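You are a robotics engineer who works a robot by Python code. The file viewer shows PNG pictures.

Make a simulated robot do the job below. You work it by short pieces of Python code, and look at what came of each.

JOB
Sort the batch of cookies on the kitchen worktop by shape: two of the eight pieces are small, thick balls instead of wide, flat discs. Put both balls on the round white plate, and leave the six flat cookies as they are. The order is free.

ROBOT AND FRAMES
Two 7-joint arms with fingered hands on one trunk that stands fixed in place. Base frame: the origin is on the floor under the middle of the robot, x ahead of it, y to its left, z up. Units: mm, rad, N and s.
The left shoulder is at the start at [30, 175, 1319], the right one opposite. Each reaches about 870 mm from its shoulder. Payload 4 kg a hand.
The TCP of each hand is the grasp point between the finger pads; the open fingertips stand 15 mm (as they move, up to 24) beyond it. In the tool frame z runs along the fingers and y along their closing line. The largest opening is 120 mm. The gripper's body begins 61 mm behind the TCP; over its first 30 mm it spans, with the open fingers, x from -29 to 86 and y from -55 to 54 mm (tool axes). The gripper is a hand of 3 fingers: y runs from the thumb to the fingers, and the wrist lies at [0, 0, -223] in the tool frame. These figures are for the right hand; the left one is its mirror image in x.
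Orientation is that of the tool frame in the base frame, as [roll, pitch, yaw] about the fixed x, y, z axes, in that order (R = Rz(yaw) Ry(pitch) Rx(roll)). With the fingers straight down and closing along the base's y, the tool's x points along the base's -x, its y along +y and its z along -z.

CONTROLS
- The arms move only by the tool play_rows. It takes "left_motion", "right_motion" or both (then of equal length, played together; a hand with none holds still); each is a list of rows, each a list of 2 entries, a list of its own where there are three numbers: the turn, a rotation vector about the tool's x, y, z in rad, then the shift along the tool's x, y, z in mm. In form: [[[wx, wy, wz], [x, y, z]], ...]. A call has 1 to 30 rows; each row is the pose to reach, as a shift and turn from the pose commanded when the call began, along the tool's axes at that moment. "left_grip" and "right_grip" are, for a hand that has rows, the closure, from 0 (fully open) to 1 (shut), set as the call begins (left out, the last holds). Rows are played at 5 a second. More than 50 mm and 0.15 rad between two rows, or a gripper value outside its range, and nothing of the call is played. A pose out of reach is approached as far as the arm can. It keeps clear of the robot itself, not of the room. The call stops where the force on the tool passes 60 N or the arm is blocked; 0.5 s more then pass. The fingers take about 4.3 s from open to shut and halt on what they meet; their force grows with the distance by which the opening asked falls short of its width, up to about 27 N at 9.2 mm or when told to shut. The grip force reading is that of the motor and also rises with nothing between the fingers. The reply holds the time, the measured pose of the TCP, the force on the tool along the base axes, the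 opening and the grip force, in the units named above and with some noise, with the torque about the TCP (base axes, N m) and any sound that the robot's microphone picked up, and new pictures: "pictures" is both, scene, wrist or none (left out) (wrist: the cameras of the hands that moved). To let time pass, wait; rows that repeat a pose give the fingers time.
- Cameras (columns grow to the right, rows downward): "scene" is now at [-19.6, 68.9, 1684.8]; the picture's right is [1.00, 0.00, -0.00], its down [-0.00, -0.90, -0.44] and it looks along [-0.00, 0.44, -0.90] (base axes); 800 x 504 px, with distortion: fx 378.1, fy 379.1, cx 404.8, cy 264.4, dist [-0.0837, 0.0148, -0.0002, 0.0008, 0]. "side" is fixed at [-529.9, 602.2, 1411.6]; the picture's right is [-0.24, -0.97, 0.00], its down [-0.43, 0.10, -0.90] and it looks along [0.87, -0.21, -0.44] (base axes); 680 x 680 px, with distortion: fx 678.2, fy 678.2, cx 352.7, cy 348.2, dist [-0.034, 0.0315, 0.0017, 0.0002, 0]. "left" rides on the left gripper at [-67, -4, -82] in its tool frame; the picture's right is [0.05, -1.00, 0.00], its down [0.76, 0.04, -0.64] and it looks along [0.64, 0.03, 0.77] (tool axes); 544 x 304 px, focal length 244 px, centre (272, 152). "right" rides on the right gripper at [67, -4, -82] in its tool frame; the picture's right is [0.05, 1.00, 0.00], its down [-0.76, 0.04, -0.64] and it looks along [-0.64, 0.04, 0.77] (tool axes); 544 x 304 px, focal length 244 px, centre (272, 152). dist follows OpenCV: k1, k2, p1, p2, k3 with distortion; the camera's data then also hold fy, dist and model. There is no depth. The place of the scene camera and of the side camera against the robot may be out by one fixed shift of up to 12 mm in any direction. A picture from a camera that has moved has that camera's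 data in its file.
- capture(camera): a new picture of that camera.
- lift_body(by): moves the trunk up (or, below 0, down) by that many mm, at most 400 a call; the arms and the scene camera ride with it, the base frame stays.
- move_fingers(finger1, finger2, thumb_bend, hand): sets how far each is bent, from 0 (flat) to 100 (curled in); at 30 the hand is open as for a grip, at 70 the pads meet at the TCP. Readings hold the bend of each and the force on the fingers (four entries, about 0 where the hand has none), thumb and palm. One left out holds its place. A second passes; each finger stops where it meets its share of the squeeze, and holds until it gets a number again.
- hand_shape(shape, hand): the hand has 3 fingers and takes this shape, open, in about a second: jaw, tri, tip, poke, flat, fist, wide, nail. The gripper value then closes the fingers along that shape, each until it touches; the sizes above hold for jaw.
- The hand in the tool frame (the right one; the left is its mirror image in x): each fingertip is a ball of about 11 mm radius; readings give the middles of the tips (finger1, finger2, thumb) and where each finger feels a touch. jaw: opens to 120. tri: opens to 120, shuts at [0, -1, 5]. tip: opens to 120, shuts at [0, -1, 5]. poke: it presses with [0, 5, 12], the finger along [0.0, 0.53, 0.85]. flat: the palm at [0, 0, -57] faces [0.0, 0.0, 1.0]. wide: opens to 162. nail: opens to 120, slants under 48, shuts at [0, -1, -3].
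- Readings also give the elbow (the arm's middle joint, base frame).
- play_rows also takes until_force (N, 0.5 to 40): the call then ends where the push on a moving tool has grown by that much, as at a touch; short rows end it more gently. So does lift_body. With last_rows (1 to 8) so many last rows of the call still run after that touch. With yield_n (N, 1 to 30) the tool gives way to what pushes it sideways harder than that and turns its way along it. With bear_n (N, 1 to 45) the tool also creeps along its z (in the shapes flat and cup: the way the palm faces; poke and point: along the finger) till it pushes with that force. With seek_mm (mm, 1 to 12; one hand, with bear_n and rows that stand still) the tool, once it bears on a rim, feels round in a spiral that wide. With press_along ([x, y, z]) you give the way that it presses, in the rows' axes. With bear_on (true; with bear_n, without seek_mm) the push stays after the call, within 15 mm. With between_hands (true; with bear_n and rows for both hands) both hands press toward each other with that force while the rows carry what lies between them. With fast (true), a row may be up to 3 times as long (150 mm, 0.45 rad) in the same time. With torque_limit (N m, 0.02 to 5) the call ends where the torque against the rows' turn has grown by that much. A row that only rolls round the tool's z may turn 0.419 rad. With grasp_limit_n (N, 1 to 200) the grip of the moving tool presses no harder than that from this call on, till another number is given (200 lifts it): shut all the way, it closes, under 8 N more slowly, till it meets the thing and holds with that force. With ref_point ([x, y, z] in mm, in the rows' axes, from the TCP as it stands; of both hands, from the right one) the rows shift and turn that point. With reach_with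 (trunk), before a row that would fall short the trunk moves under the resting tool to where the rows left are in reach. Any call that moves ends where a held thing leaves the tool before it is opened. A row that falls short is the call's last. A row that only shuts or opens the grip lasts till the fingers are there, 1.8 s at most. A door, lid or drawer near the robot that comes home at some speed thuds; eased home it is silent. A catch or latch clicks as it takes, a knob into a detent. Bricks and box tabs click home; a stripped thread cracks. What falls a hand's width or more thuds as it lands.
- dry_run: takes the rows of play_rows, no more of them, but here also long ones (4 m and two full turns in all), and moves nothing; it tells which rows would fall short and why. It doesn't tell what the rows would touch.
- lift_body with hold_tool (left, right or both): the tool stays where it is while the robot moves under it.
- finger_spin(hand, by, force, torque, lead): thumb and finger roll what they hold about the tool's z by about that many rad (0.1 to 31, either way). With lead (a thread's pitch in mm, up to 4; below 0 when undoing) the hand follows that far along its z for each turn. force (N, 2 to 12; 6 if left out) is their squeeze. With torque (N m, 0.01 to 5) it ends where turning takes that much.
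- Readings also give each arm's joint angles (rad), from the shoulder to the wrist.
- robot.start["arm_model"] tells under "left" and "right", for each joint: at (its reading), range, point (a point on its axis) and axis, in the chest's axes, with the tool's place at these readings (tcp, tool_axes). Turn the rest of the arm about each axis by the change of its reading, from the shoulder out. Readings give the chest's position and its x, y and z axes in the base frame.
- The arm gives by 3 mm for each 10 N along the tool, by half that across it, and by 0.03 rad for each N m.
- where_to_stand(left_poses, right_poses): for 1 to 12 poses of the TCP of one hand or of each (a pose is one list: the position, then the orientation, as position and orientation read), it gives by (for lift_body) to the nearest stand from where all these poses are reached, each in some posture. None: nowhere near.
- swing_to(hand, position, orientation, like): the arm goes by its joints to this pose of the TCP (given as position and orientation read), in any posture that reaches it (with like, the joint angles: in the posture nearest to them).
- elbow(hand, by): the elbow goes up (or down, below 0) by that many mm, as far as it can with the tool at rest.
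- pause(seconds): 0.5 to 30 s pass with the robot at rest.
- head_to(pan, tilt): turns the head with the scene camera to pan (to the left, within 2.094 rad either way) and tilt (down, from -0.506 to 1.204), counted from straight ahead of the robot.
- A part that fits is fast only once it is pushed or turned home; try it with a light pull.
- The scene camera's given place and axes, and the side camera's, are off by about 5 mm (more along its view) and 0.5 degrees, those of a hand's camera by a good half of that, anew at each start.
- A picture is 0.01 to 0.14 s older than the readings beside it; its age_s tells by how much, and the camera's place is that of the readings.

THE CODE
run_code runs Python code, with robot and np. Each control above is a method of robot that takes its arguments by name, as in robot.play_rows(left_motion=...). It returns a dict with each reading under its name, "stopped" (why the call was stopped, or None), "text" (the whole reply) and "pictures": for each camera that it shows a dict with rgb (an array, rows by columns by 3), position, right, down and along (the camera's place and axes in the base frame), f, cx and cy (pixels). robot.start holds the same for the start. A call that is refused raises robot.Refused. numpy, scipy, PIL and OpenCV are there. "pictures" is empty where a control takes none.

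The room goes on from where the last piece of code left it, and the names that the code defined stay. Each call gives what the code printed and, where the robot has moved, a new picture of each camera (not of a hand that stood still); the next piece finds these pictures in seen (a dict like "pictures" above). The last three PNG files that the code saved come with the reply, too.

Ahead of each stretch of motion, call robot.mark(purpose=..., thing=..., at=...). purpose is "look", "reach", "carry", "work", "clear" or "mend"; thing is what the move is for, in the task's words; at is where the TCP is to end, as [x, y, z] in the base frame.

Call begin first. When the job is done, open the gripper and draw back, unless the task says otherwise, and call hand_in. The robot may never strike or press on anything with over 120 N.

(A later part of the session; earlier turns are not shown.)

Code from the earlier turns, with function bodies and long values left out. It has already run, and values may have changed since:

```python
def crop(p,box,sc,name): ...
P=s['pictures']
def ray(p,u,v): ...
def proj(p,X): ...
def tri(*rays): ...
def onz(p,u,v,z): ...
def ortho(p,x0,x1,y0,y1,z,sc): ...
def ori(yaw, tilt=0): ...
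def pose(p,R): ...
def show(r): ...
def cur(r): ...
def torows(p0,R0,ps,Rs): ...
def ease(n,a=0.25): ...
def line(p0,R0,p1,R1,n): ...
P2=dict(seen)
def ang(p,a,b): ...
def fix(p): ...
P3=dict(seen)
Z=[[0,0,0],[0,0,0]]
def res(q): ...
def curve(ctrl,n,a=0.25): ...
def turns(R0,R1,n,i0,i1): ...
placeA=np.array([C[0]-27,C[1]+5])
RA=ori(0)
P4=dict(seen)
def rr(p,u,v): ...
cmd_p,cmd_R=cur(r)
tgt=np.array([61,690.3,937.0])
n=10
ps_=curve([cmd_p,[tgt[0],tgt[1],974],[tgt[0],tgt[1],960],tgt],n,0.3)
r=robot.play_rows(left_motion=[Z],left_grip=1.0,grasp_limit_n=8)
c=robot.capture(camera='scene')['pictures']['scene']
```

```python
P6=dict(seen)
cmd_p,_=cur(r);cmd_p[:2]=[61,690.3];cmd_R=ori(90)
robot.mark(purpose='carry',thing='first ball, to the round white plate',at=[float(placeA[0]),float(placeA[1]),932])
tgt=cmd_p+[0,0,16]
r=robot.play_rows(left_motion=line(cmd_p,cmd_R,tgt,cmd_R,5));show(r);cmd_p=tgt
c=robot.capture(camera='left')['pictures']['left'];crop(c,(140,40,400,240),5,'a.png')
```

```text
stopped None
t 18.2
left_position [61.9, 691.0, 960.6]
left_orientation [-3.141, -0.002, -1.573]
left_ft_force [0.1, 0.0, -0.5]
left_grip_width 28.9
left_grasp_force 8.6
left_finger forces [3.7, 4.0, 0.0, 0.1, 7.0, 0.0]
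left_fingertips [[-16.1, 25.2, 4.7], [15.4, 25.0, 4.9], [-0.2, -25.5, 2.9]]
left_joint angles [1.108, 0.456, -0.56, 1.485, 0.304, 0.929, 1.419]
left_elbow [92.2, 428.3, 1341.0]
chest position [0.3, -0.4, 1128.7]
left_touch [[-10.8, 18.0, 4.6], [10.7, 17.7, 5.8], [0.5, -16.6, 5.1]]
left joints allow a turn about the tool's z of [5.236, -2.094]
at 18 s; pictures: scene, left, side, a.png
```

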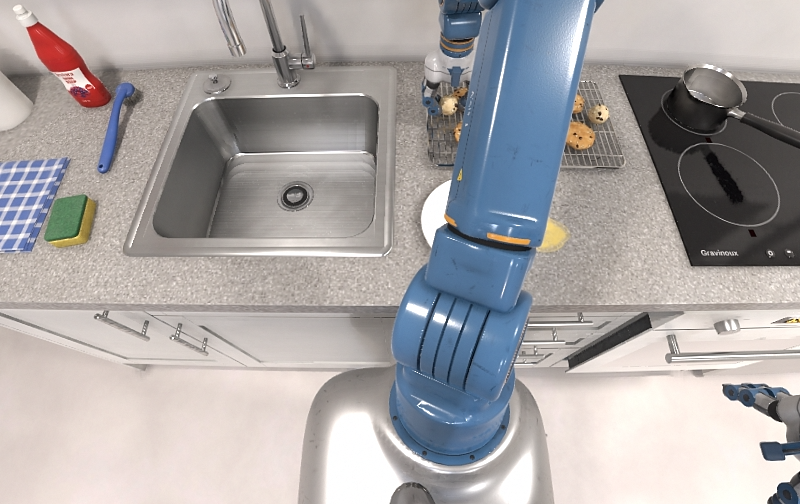

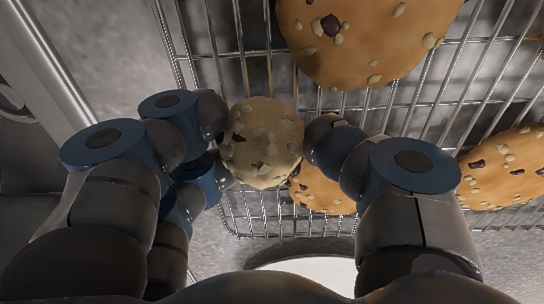

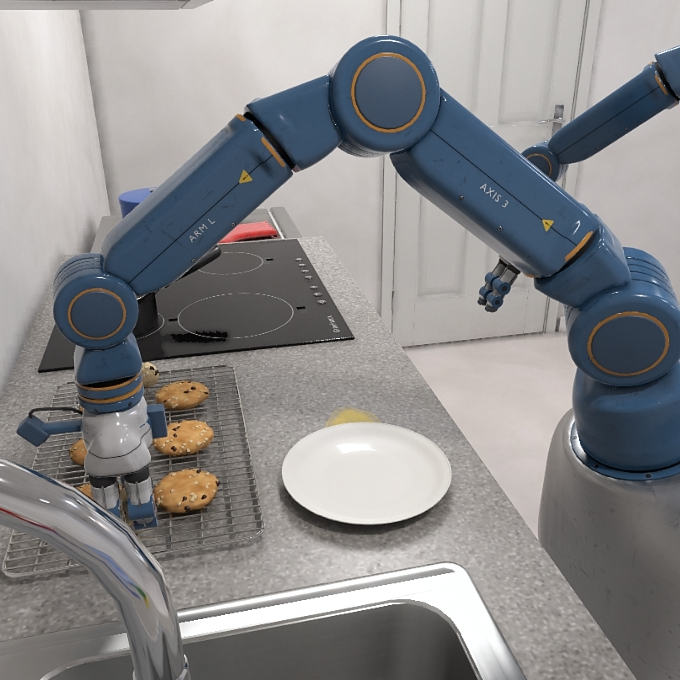

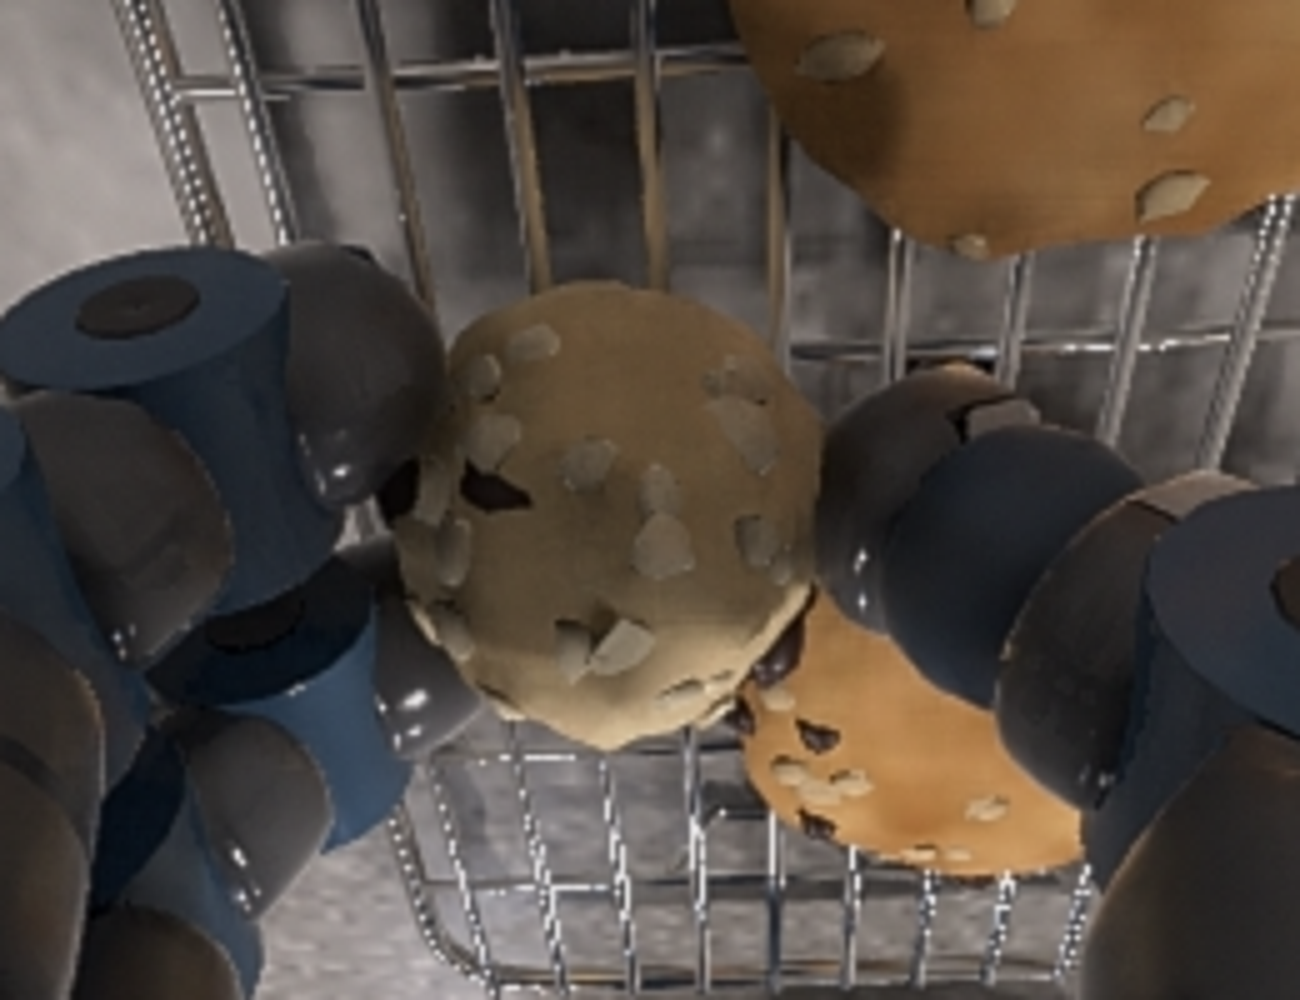

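```python
C=np.array([98.5,431.]);placeA=np.array([72,436.])
n=19
ps_=curve([cmd_p,[cmd_p[0],cmd_p[1],986],[66,570,986],[*placeA,984],[*placeA,950]],n,0.35)
rows=torows(cmd_p,cmd_R,ps_,turns(cmd_R,RA,n,2,18))
robot.mark(purpose='carry',thing='first ball, to the round white plate',at=[72,436,934])
r=robot.play_rows(left_motion=rows);show(r);cmd_p=ps_[-1];cmd_R=RA
if r['stopped'] is None:
    r=robot.play_rows(left_motion=[[[0,0,0],[0,0,2.5*i]] for i in range(1,13)],until_force=2);show(r)
```

```text
stopped None
t 22.4
left_position [71.8, 436.5, 951.5]
left_orientation [3.142, -0.001, -3.141]
left_ft_force [0.5, 0.2, 0.6]
left_grip_width 28.9
left_grasp_force 7.9
left_finger forces [4.6, 5.2, 0.0, 0.0, 7.2, 0.1]
left_fingertips [[-15.1, 25.0, 4.8], [15.2, 25.4, 5.0], [-0.2, -25.5, 2.9]]
left_joint angles [0.867, -0.119, -0.492, 2.51, -0.323, 0.412, 0.482]
left_elbow [14.4, 292.6, 1442.8]
chest position [0.3, -0.5, 1128.7]
left_touch [[-9.7, 18.6, 4.8], [9.9, 18.2, 6.0], [-0.2, -16.2, 5.4]]
left joints allow a turn about the tool's z of [4.363, -2.618]
stopped stopped in row 8 (left hand): the force on the tool changed by as much as was asked; the commanded pose now lies on the row's line, as far along as the tool got
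t 24.5
left_position [73.2, 436.0, 934.3]
left_orientation [-3.14, -0.001, -3.141]
left_ft_force [-0.2, 0.4, 2.2]
left_grip_width 29.3
left_grasp_force 8.4
left_finger forces [5.2, 6.1, 0.0, 0.0, 9.4, 0.0]
left_fingertips [[-15.1, 25.0, 4.8], [15.2, 25.4, 5.0], [-0.2, -25.5, 2.9]]
left_joint angles [0.862, -0.051, -0.518, 2.517, -0.276, 0.337, 0.435]
left_elbow [27.5, 309.4, 1438.5]
chest position [0.3, -0.5, 1128.7]
left_touch [[-9.2, 17.8, 5.4], [9.5, 18.4, 4.4], [0.2, -18.5, 6.7]]
left joints allow a turn about the tool's z of [4.363, -2.618]
stopped in row 8 (left hand) the force on the tool changed by as much as was asked; the commanded pose now lies on the row's line, as far along as the tool got
at 25 s; pictures: scene, left, side
```

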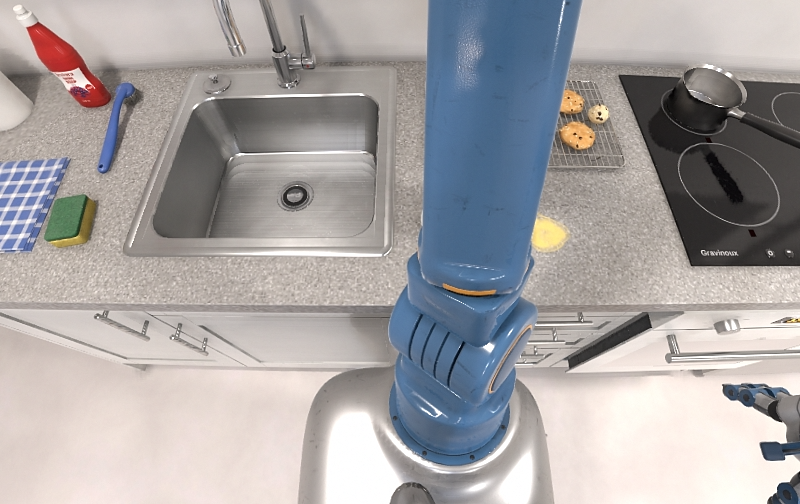

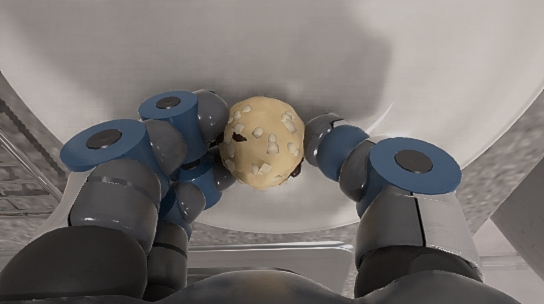

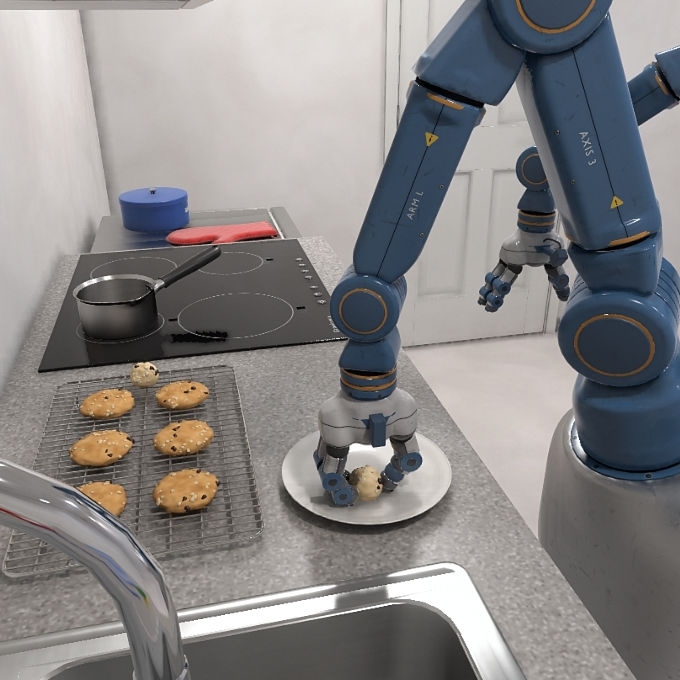

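```python
cmd_p=np.array([72,436,r['left_position'][2]-0.5]);cmd_R=RA
tgt=np.array([72,436,980.])
robot.mark(purpose='clear',thing='first ball, on the round white plate',at=tgt.tolist())
r=robot.play_rows(left_motion=[Z,Z]+line(cmd_p,cmd_R,tgt,cmd_R,6),left_grip=0.53);show(r);cmd_p=tgt
print('B from side',onz(P['side'],144.5,375,944),'A from side',onz(P['side'],136.3,516.3,944))
for p,R in (([381,692,995],ori(-90)),([381,692,944],ori(-90)),([388,692,944],ori(-90)),([381,688,995],ori(-90,4)),([381,692,944],ori(-90,2))):
    print(p,robot.dry_run(left_motion=line(cmd_p,cmd_R,p,R,16))['text'])
```

```text
stopped None
t 27.5
left_position [73.3, 437.7, 980.6]
left_orientation [3.142, -0.001, -3.139]
left_ft_force [-0.4, -0.6, -0.1]
left_grip_width 56.5
left_grasp_force 0.1
left_finger forces [0.0, 0.0, 0.0, 0.0, 0.0, 0.1]
left_fingertips [[-16.2, 38.8, 5.6], [15.2, 39.4, 5.2], [-0.3, -40.5, 2.5]]
left_joint angles [0.871, -0.223, -0.449, 2.485, -0.356, 0.543, 0.525]
left_elbow [-10.0, 267.2, 1449.7]
chest position [0.3, -0.4, 1128.7]
left joints allow a turn about the tool's z of [4.363, -3.142]
B from side [380.6 692.4 944. ] A from side [ 62.3 690.8 944. ]
[381, 692, 995] every row is in reach
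left fingertips at the last pose, as now bent (base frame): [[421.0, 676.0, 990.0], [421.0, 707.0, 990.0], [342.0, 693.0, 992.0]]
[381, 692, 944] every row is in reach
left fingertips at the last pose, as now bent (base frame): [[421.0, 676.0, 939.0], [421.0, 707.0, 939.0], [342.0, 692.0, 941.0]]
[388, 692, 944] every row is in reach
left fingertips at the last pose, as now bent (base frame): [[428.0, 676.0, 939.0], [428.0, 707.0, 939.0], [349.0, 692.0, 941.0]]
[381, 688, 995] every row is in reach
left fingertips at the last pose, as now bent (base frame): [[421.0, 673.0, 989.0], [421.0, 704.0, 991.0], [342.0, 689.0, 992.0]]
[381, 692, 944] every row is in reach
left fingertips at the last pose, as now bent (base frame): [[421.0, 677.0, 938.0], [421.0, 708.0, 939.0], [342.0, 693.0, 941.0]]
at 27 s; pictures: scene, left, side
```

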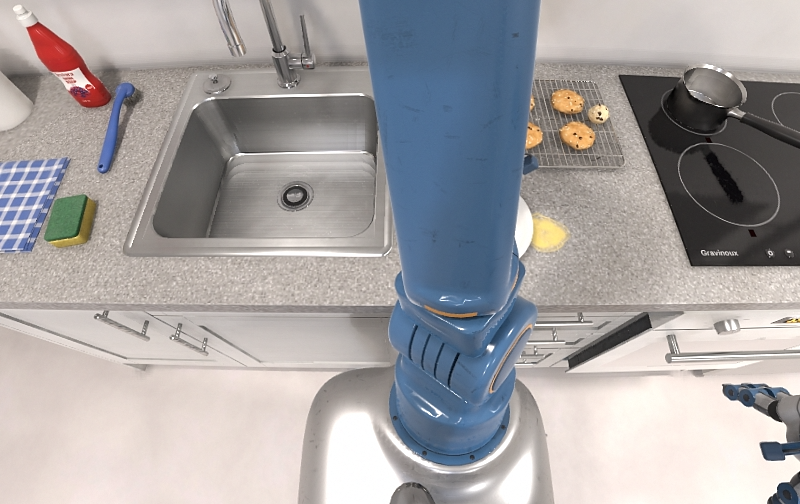

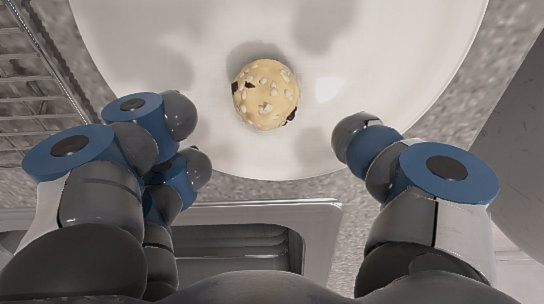

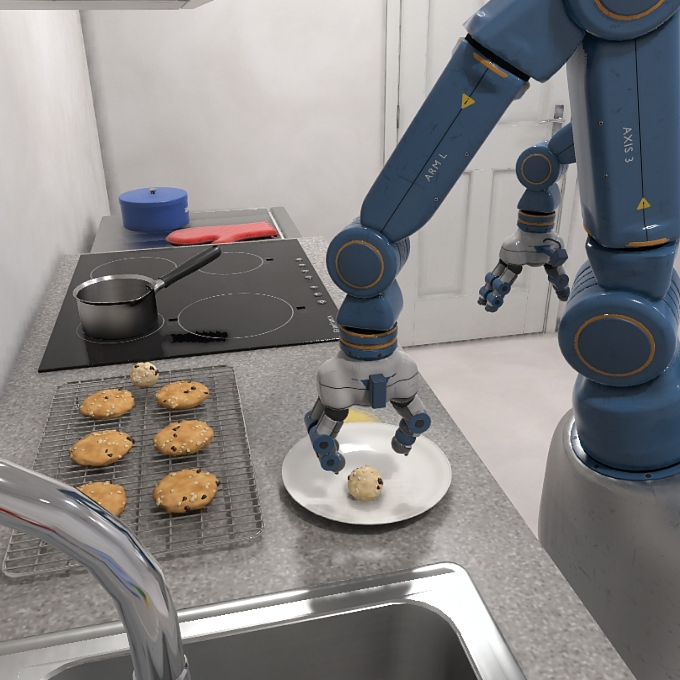

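```python
P7=dict(seen)
RB=ori(-90);tgt=np.array([382,692,995.])
robot.mark(purpose='reach',thing='second ball (hob end of the rack)',at=[382,692,945])
r=robot.play_rows(left_motion=line(cmd_p,cmd_R,tgt,RB,19));show(r);cmd_p=tgt;cmd_R=RB
c8=robot.capture(camera='left')['pictures']['left'];crop(c8,(140,0,440,280),4,'a.png')
```

```text
stopped None
t 31.5
left_position [382.1, 691.1, 995.1]
left_orientation [3.14, 0.004, 1.569]
left_ft_force [0.6, 0.1, 0.6]
left_grip_width 56.5
left_grasp_force 0.0
left_finger forces [0.0, 0.0, 0.0, 0.0, 0.1, 0.0]
left_fingertips [[-16.2, 38.8, 5.6], [15.2, 39.4, 5.2], [-0.3, -40.5, 2.5]]
left_joint angles [0.866, 0.862, -0.152, 0.597, -0.084, 1.403, -0.949]
left_elbow [203.9, 437.4, 1233.4]
chest position [0.5, -0.5, 1128.7]
left joints allow a turn about the tool's z of [2.094, -4.189]
at 32 s; pictures: scene, left, side, a.png
```

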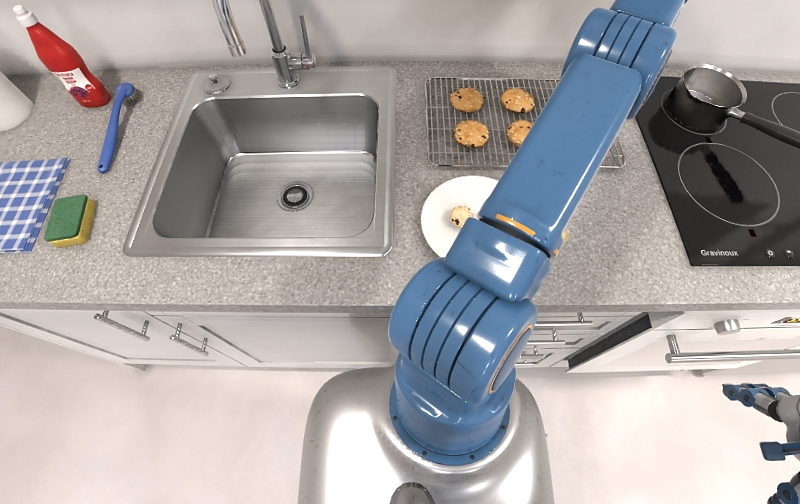

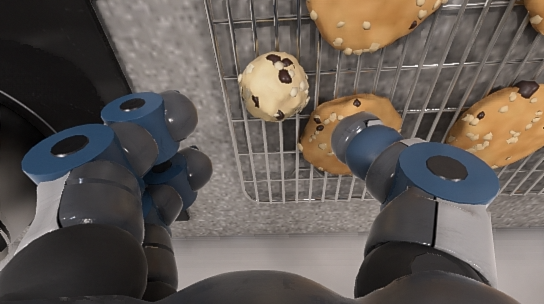

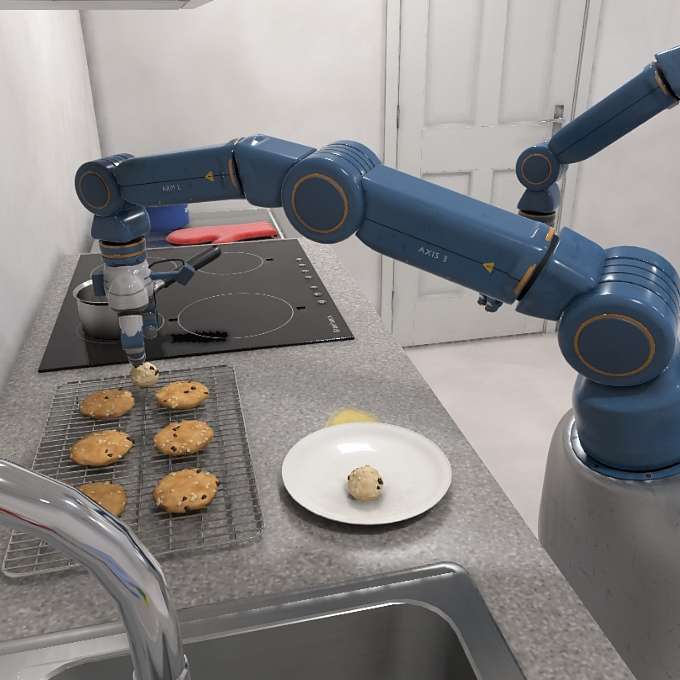

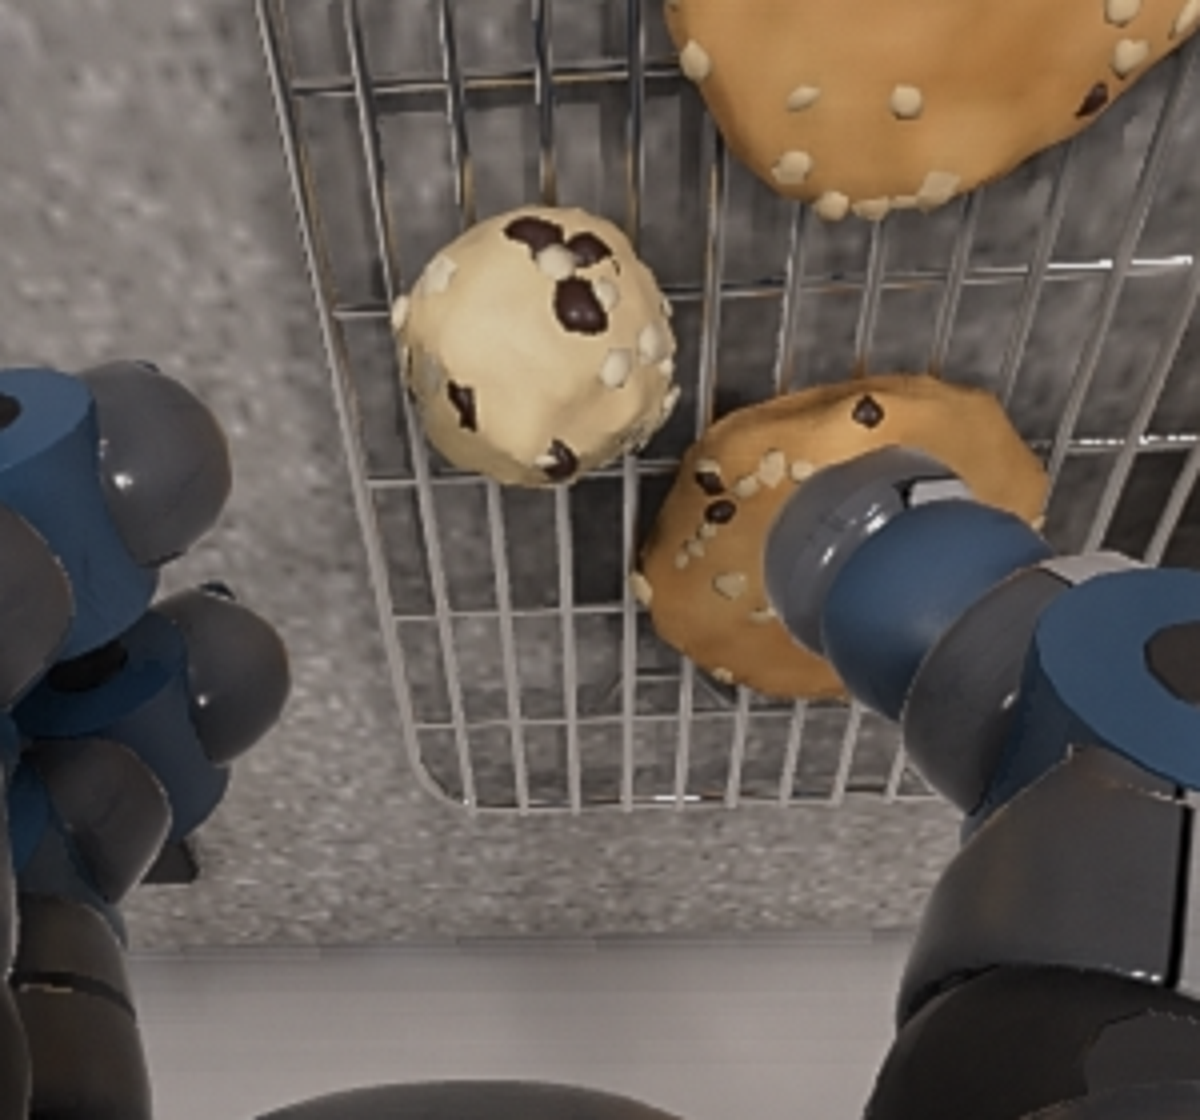

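```python
P8=dict(seen)
XB=np.mean([onz(fix(c),273.75,86.5,940) for c in (c8,P8['left'])],0);print(XB,tri(ray(fix(c8),273.75,86.5),ray(P['side'],144.5,375)))
assert np.hypot(XB[0]-380,XB[1]-692)<7
tgt=np.array([XB[0]-0.5,0.5*(XB[1]+692),942.])
robot.mark(purpose='reach',thing='second ball (hob end of the rack)',at=[float(tgt[0]),float(tgt[1]),945])
zs=[992,987,982,977,972,967,962,957,953,950,947.5,945.5,944,942.5,941.5]
ps_=[np.r_[cmd_p[:2]+(tgt[:2]-cmd_p[:2])*min(1,(i+1)/4),z] for i,z in enumerate(zs)]
r=robot.play_rows(left_motion=torows(cmd_p,cmd_R,ps_,[RB]*len(zs)),until_force=2.5);show(r)
```

```text
[378.3 690.5 940. ] (array([378.5, 690.6, 944.2]), [1.8, 1.8])
stopped stopped in row 15 (left hand): the force on the tool changed by as much as was asked; the commanded pose now lies on the row's line, as far along as the tool got
t 35.0
left_position [378.8, 692.4, 944.4]
left_orientation [-3.141, 0.003, 1.571]
left_ft_force [0.2, 1.1, 1.4]
left_grip_width 56.5
left_grasp_force 0.0
left_finger forces [0.3, 0.1, 0.0, 0.1, 1.1, 0.0]
left_fingertips [[-15.8, 38.3, 5.7], [15.2, 39.4, 5.2], [-0.3, -40.5, 2.5]]
left_joint angles [0.881, 0.881, -0.152, 0.717, -0.082, 1.264, -0.948]
left_elbow [204.8, 443.6, 1229.9]
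chest position [0.3, -0.5, 1128.7]
left_touch [None, None, [1.7, -42.4, 17.1]]
left joints allow a turn about the tool's z of [2.269, -4.189]
stopped in row 15 (left hand) the force on the tool changed by as much as was asked; the commanded pose now lies on the row's line, as far along as the tool got
at 35 s; pictures: scene, left, side
```

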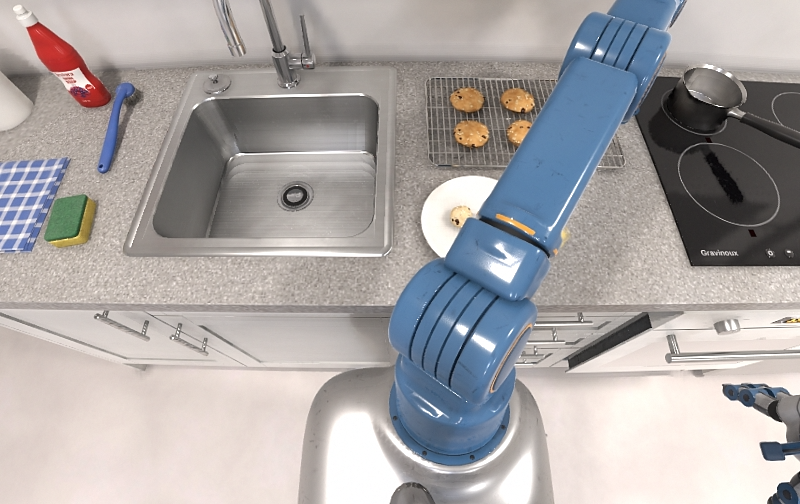

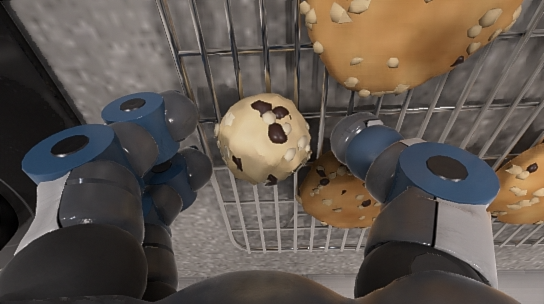

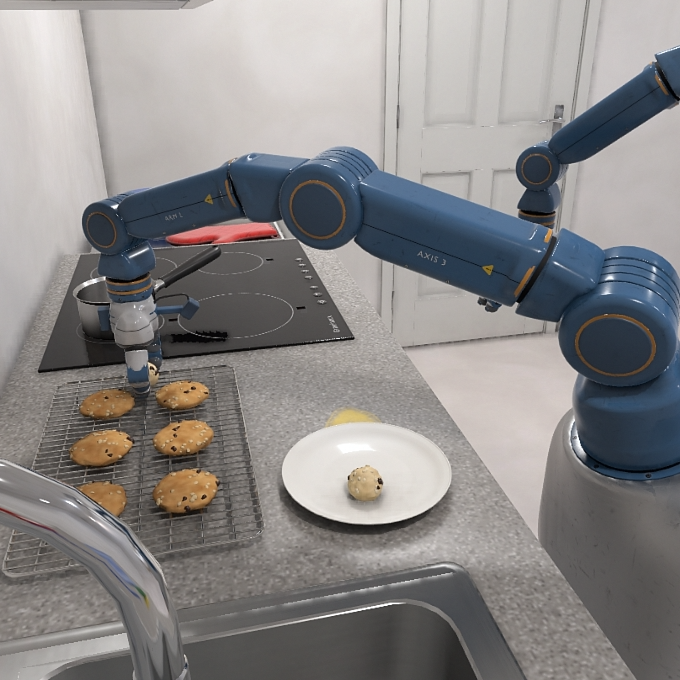

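```python
cmd_p=np.r_[tgt[:2],r['left_position'][2]-0.3]
r=robot.play_rows(left_motion=[[[0,0,0],[-1.3,0,0]]],left_grip=1.0,grasp_limit_n=8);show(r)
cmd_p=cmd_p+RB.apply([-1.3,0,0])
c=robot.capture(camera='left')['pictures']['left'];crop(c,(140,40,400,240),5,'a.png')
placeB=np.array([127,429.]);RP=ori(-12)
n=26
ps_=curve([cmd_p,[cmd_p[0],cmd_p[1],970],[cmd_p[0]-4,cmd_p[1]-4,987],[255,560,987],[*placeB,986],[*placeB,945]],n,0.35)
rows=torows(cmd_p,cmd_R,ps_,turns(cmd_R,RP,n,6,22));print(ps_)
print(robot.dry_run(left_motion=rows)['text'])
```

```text
stopped None
t 35.6
left_position [379.0, 690.2, 946.1]
left_orientation [-3.141, 0.003, 1.571]
left_ft_force [-0.1, -0.2, 1.4]
left_grip_width 48.7
left_grasp_force 0.0
left_finger forces [0.0, 0.0, 0.1, 0.0, 1.5, 0.0]
left_fingertips [[-16.3, 33.4, 5.1], [14.7, 36.1, 5.5], [0.0, -35.6, 3.3]]
left_joint angles [0.88, 0.876, -0.152, 0.726, -0.084, 1.258, -0.946]
left_elbow [202.9, 441.9, 1229.7]
chest position [0.3, -0.5, 1128.7]
left_touch [None, None, [2.2, -38.1, 17.2]]
left joints allow a turn about the tool's z of [2.269, -4.189]
[[377.8 690.  945.4]
 [377.8 689.9 949.5]
 [377.7 689.8 956.2]
 [377.3 689.5 965.6]
 [376.  688.2 977.6]
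 [367.2 678.9 983.5]
 [355.2 666.2 985.4]
 [341.3 651.5 986.4]
 [325.6 634.9 986.9]
 [308.8 617.  987. ]
 [291.9 599.2 987. ]
 [275.  581.5 986.9]
 [258.1 563.7 986.9]
 [241.1 546.1 986.8]
 [224.  528.4 986.7]
 [206.9 510.8 986.6]
 [189.8 493.3 986.5]
 [173.8 476.9 985.5]
 [159.8 462.6 982.9]
 [147.9 450.4 978.7]
 [138.5 440.8 972.5]
 [132.  434.2 964.8]
 [128.6 430.6 956.8]
 [127.3 429.3 950.4]
 [127.  429.  946.3]
 [127.  429.  945. ]]
every row is in reach
left fingertips at the last pose, as now bent (base frame): [[149.0, 453.0, 941.0], [121.0, 470.0, 941.0], [121.0, 401.0, 943.0]]
at 36 s; pictures: scene, left, side, a.png
```

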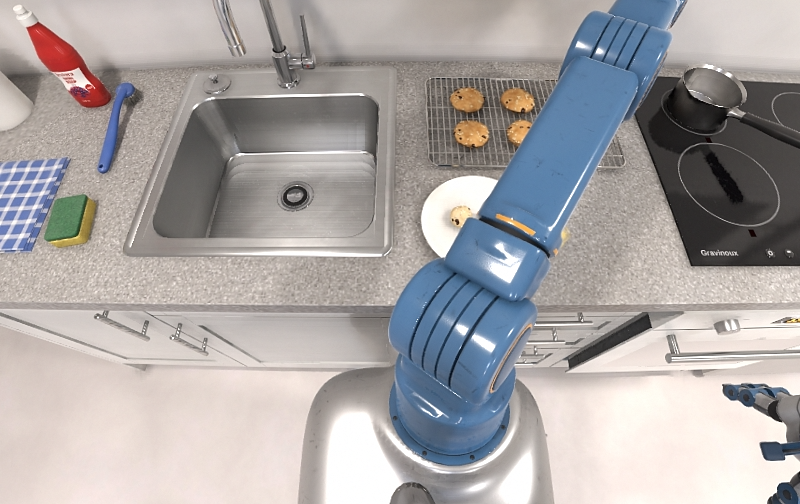

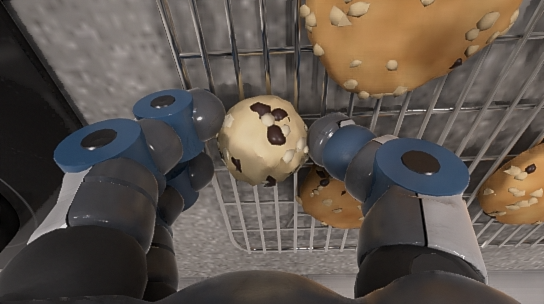

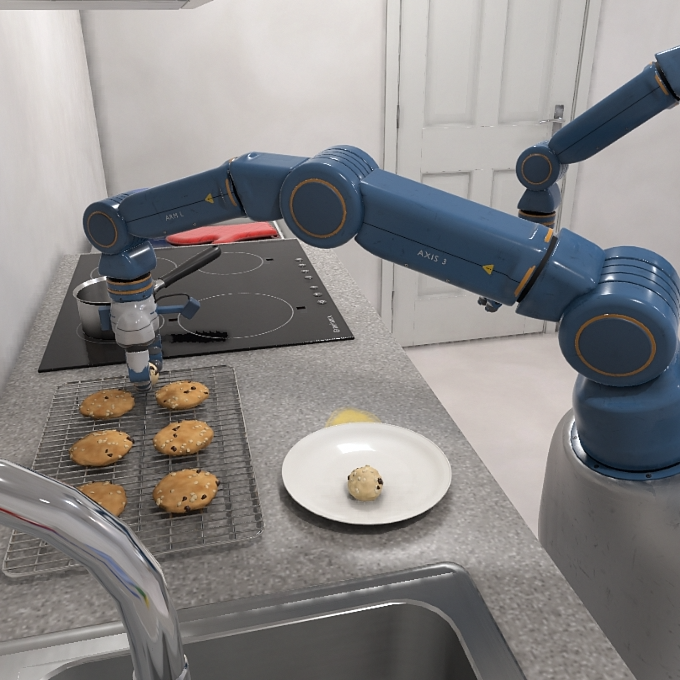

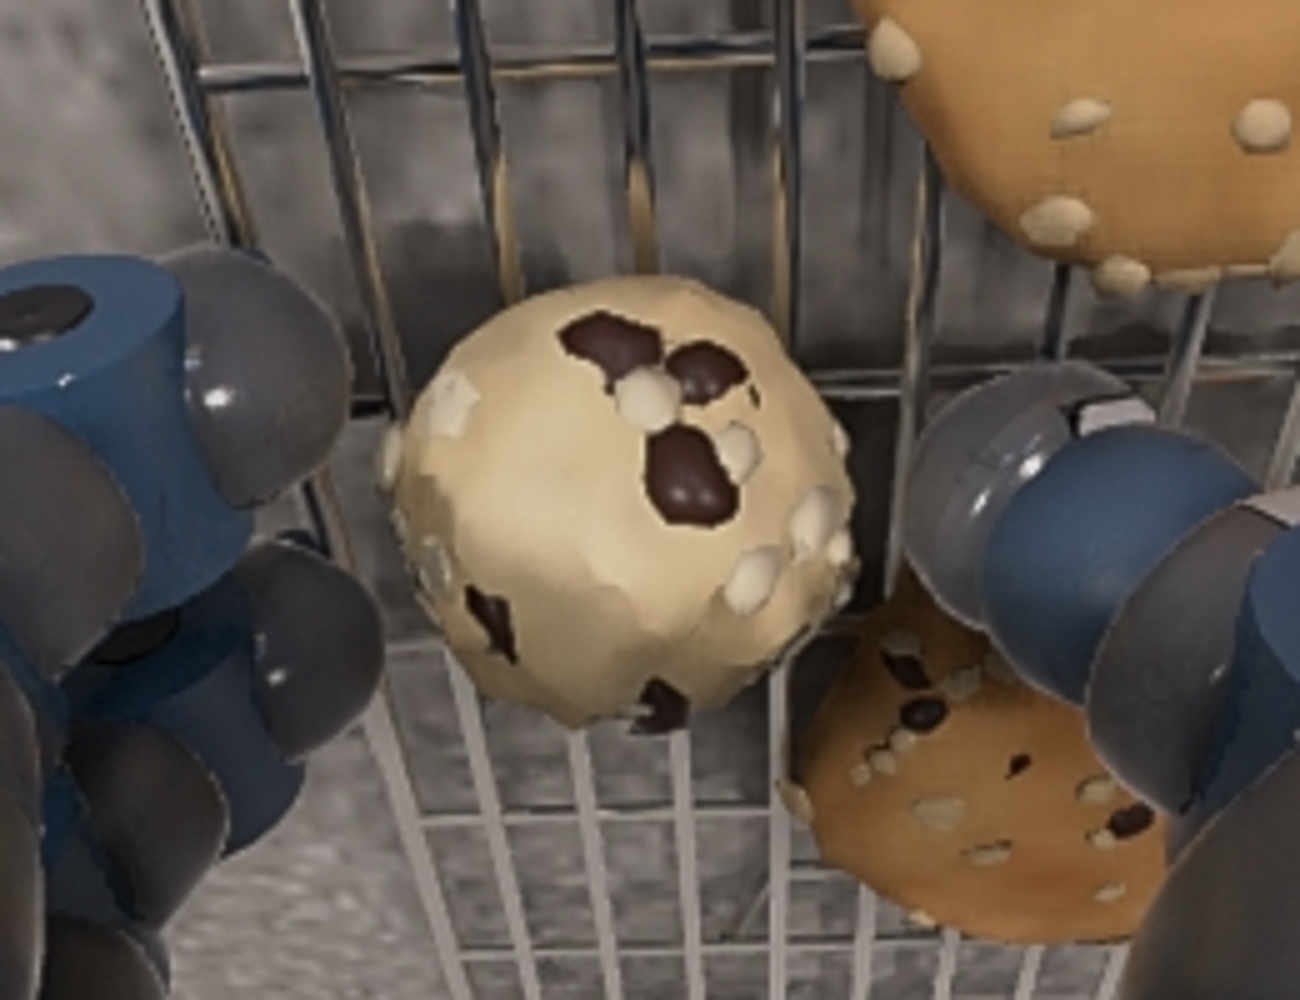

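```python
q=robot.capture(camera='left');print(q['text']);crop(q['pictures']['left'],(140,40,400,240),5,'a.png')
```

```text
taken
at 36 s; pictures: a.png
```

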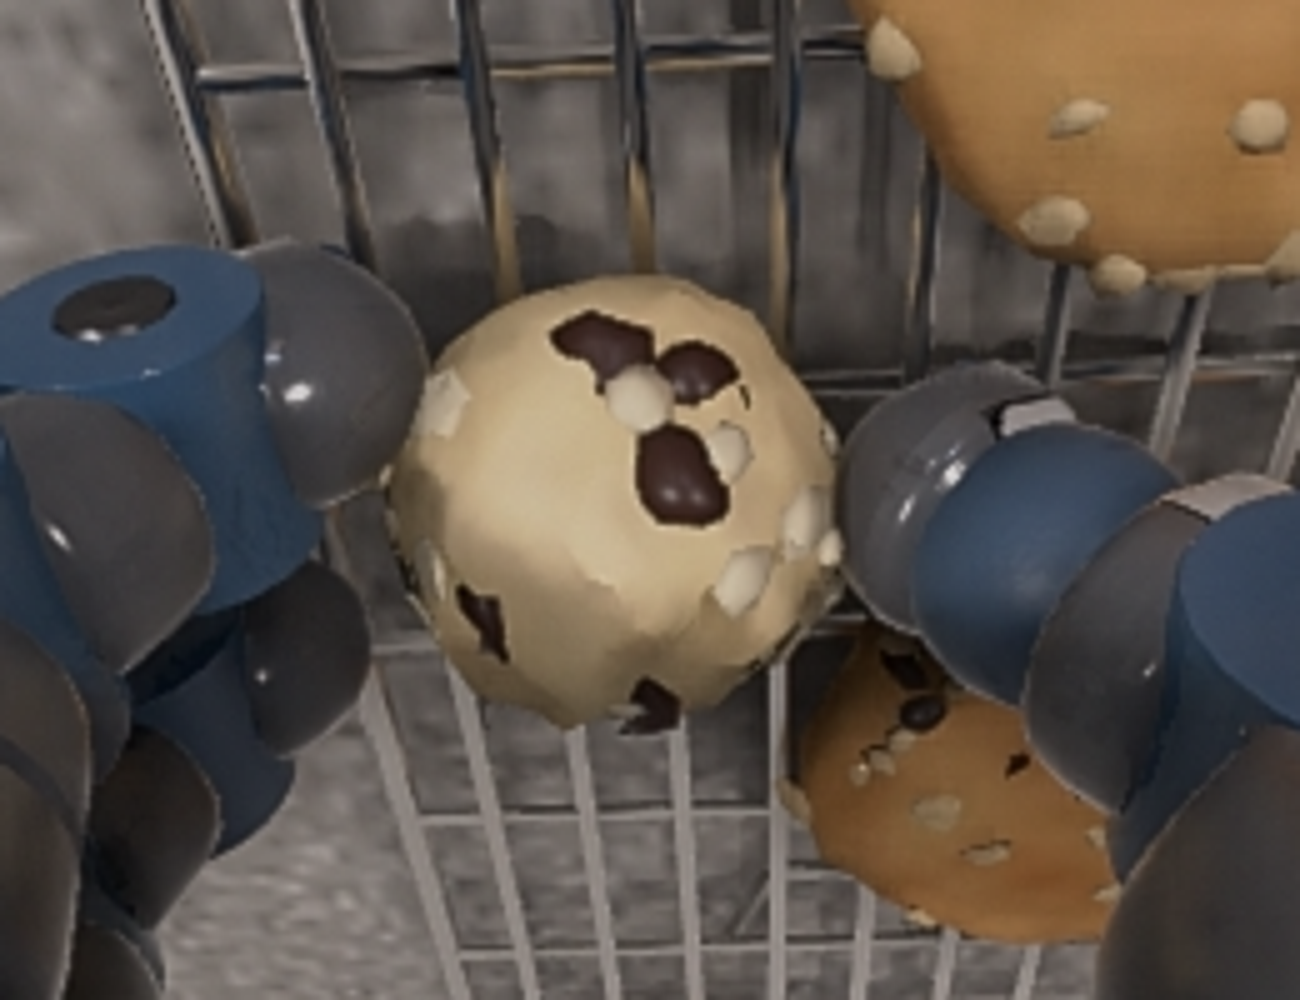

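```python
r=robot.play_rows(left_motion=[Z],left_grip=1.0);show(r);print(r['left_bend'])
crop(robot.capture(camera='left')['pictures']['left'],(140,40,400,240),5,'a.png')
```

```text
stopped None
t 36.9
left_position [379.1, 690.2, 945.6]
left_orientation [3.14, 0.004, 1.571]
left_ft_force [0.1, 0.2, 1.0]
left_grip_width 35.8
left_grasp_force 3.4
left_finger forces [3.6, 0.0, 0.0, 0.0, 3.8, 0.0]
left_fingertips [[-15.6, 27.2, 5.1], [15.5, 33.1, 4.0], [-0.5, -25.8, 2.1]]
left_joint angles [0.88, 0.876, -0.152, 0.726, -0.082, 1.257, -0.946]
left_elbow [202.9, 441.9, 1229.7]
chest position [0.4, -0.5, 1128.7]
left_mean force [-0.58, -0.07, 1.58]
left_touch [[-10.4, 19.4, 5.8], None, [0.1, -17.1, 6.3]]
right_mean force [-0.05, 0.29, -0.2]
left joints allow a turn about the tool's z of [2.269, -4.189]
[60.0, 55.0, 60.0]
at 37 s; pictures: scene, side, a.png
```

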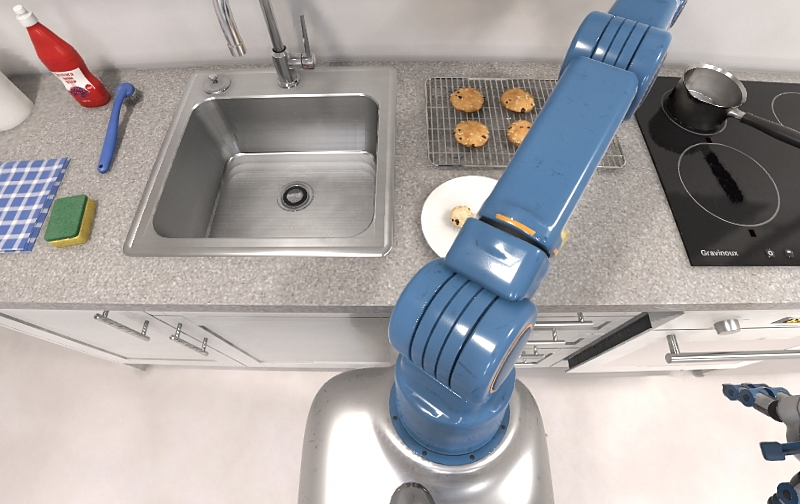

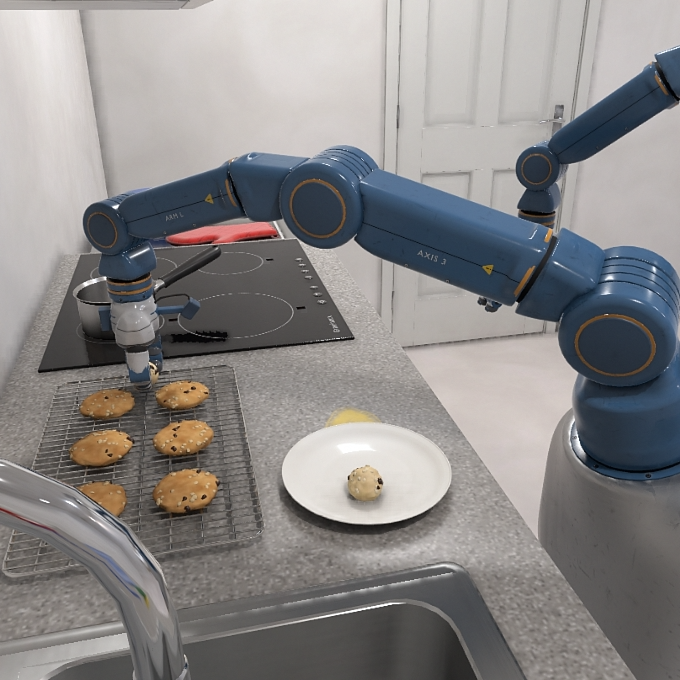

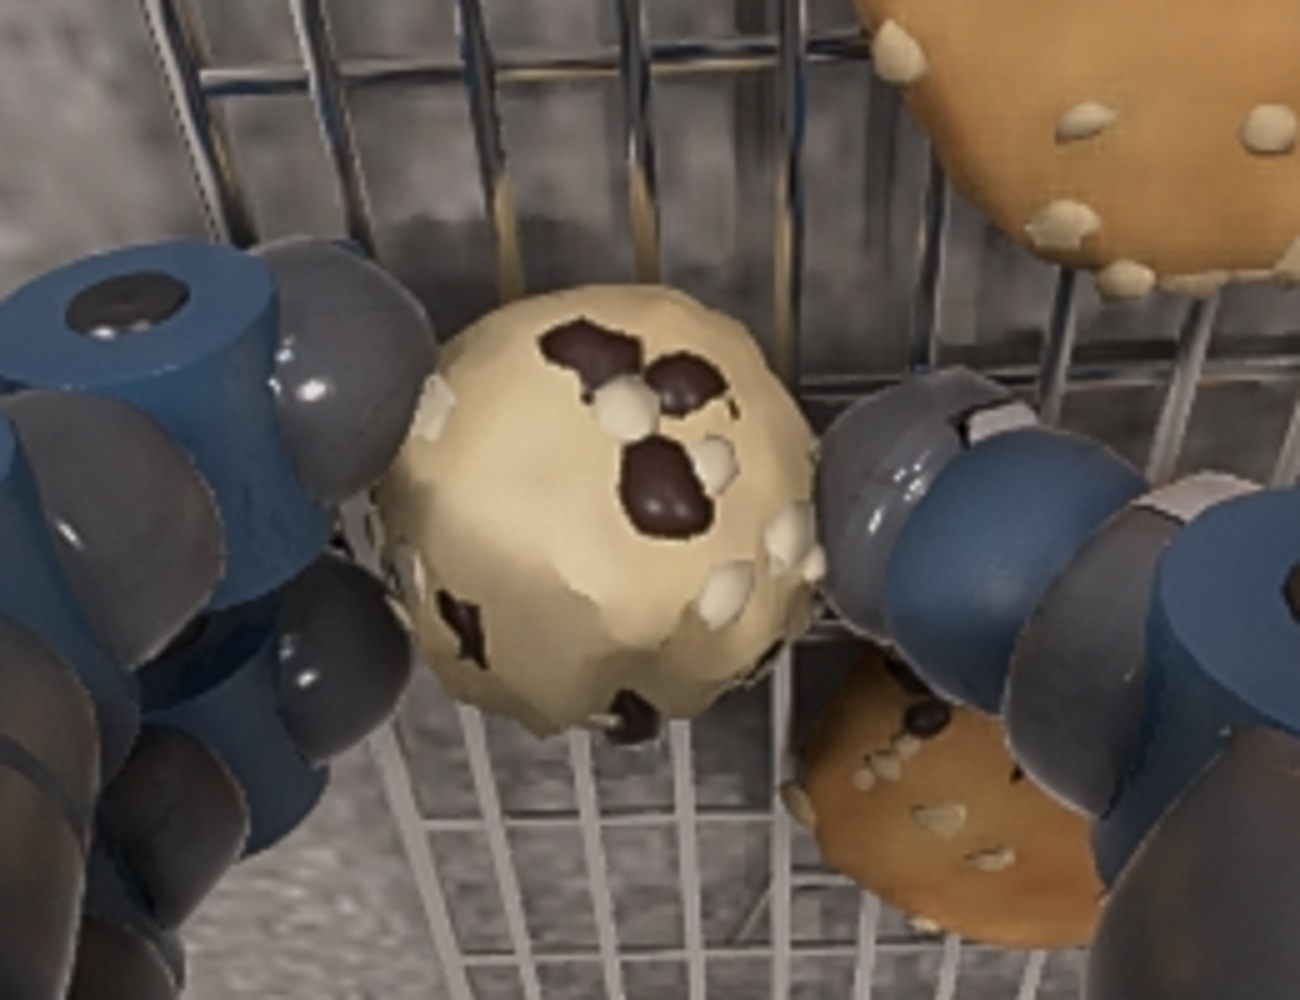

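```python
r=robot.pause(seconds=0.6);show(r);print(r['left_bend'])
crop(robot.capture(camera='left')['pictures']['left'],(140,40,400,240),5,'a.png')
```

```text
stopped None
t 37.5
left_position [378.6, 690.1, 945.9]
left_orientation [3.14, 0.003, 1.571]
left_ft_force [0.4, -0.2, 1.2]
left_grip_width 35.8
left_grasp_force 3.2
left_finger forces [2.7, 0.1, 0.1, 0.0, 3.6, 0.0]
left_fingertips [[-15.6, 27.2, 5.1], [14.6, 34.1, 3.9], [-0.4, -27.2, 3.5]]
left_joint angles [0.88, 0.874, -0.152, 0.731, -0.082, 1.255, -0.948]
left_elbow [204.3, 442.3, 1231.8]
chest position [0.4, -0.5, 1128.7]
left_mean force [0.5, -0.07, 1.36]
left_touch [[-10.6, 18.8, 4.8], None, [1.1, -20.0, 9.5]]
right_mean force [0.14, -0.15, 0.06]
[60.0, 54.0, 60.0]
at 37 s; pictures: scene, side, a.png
```

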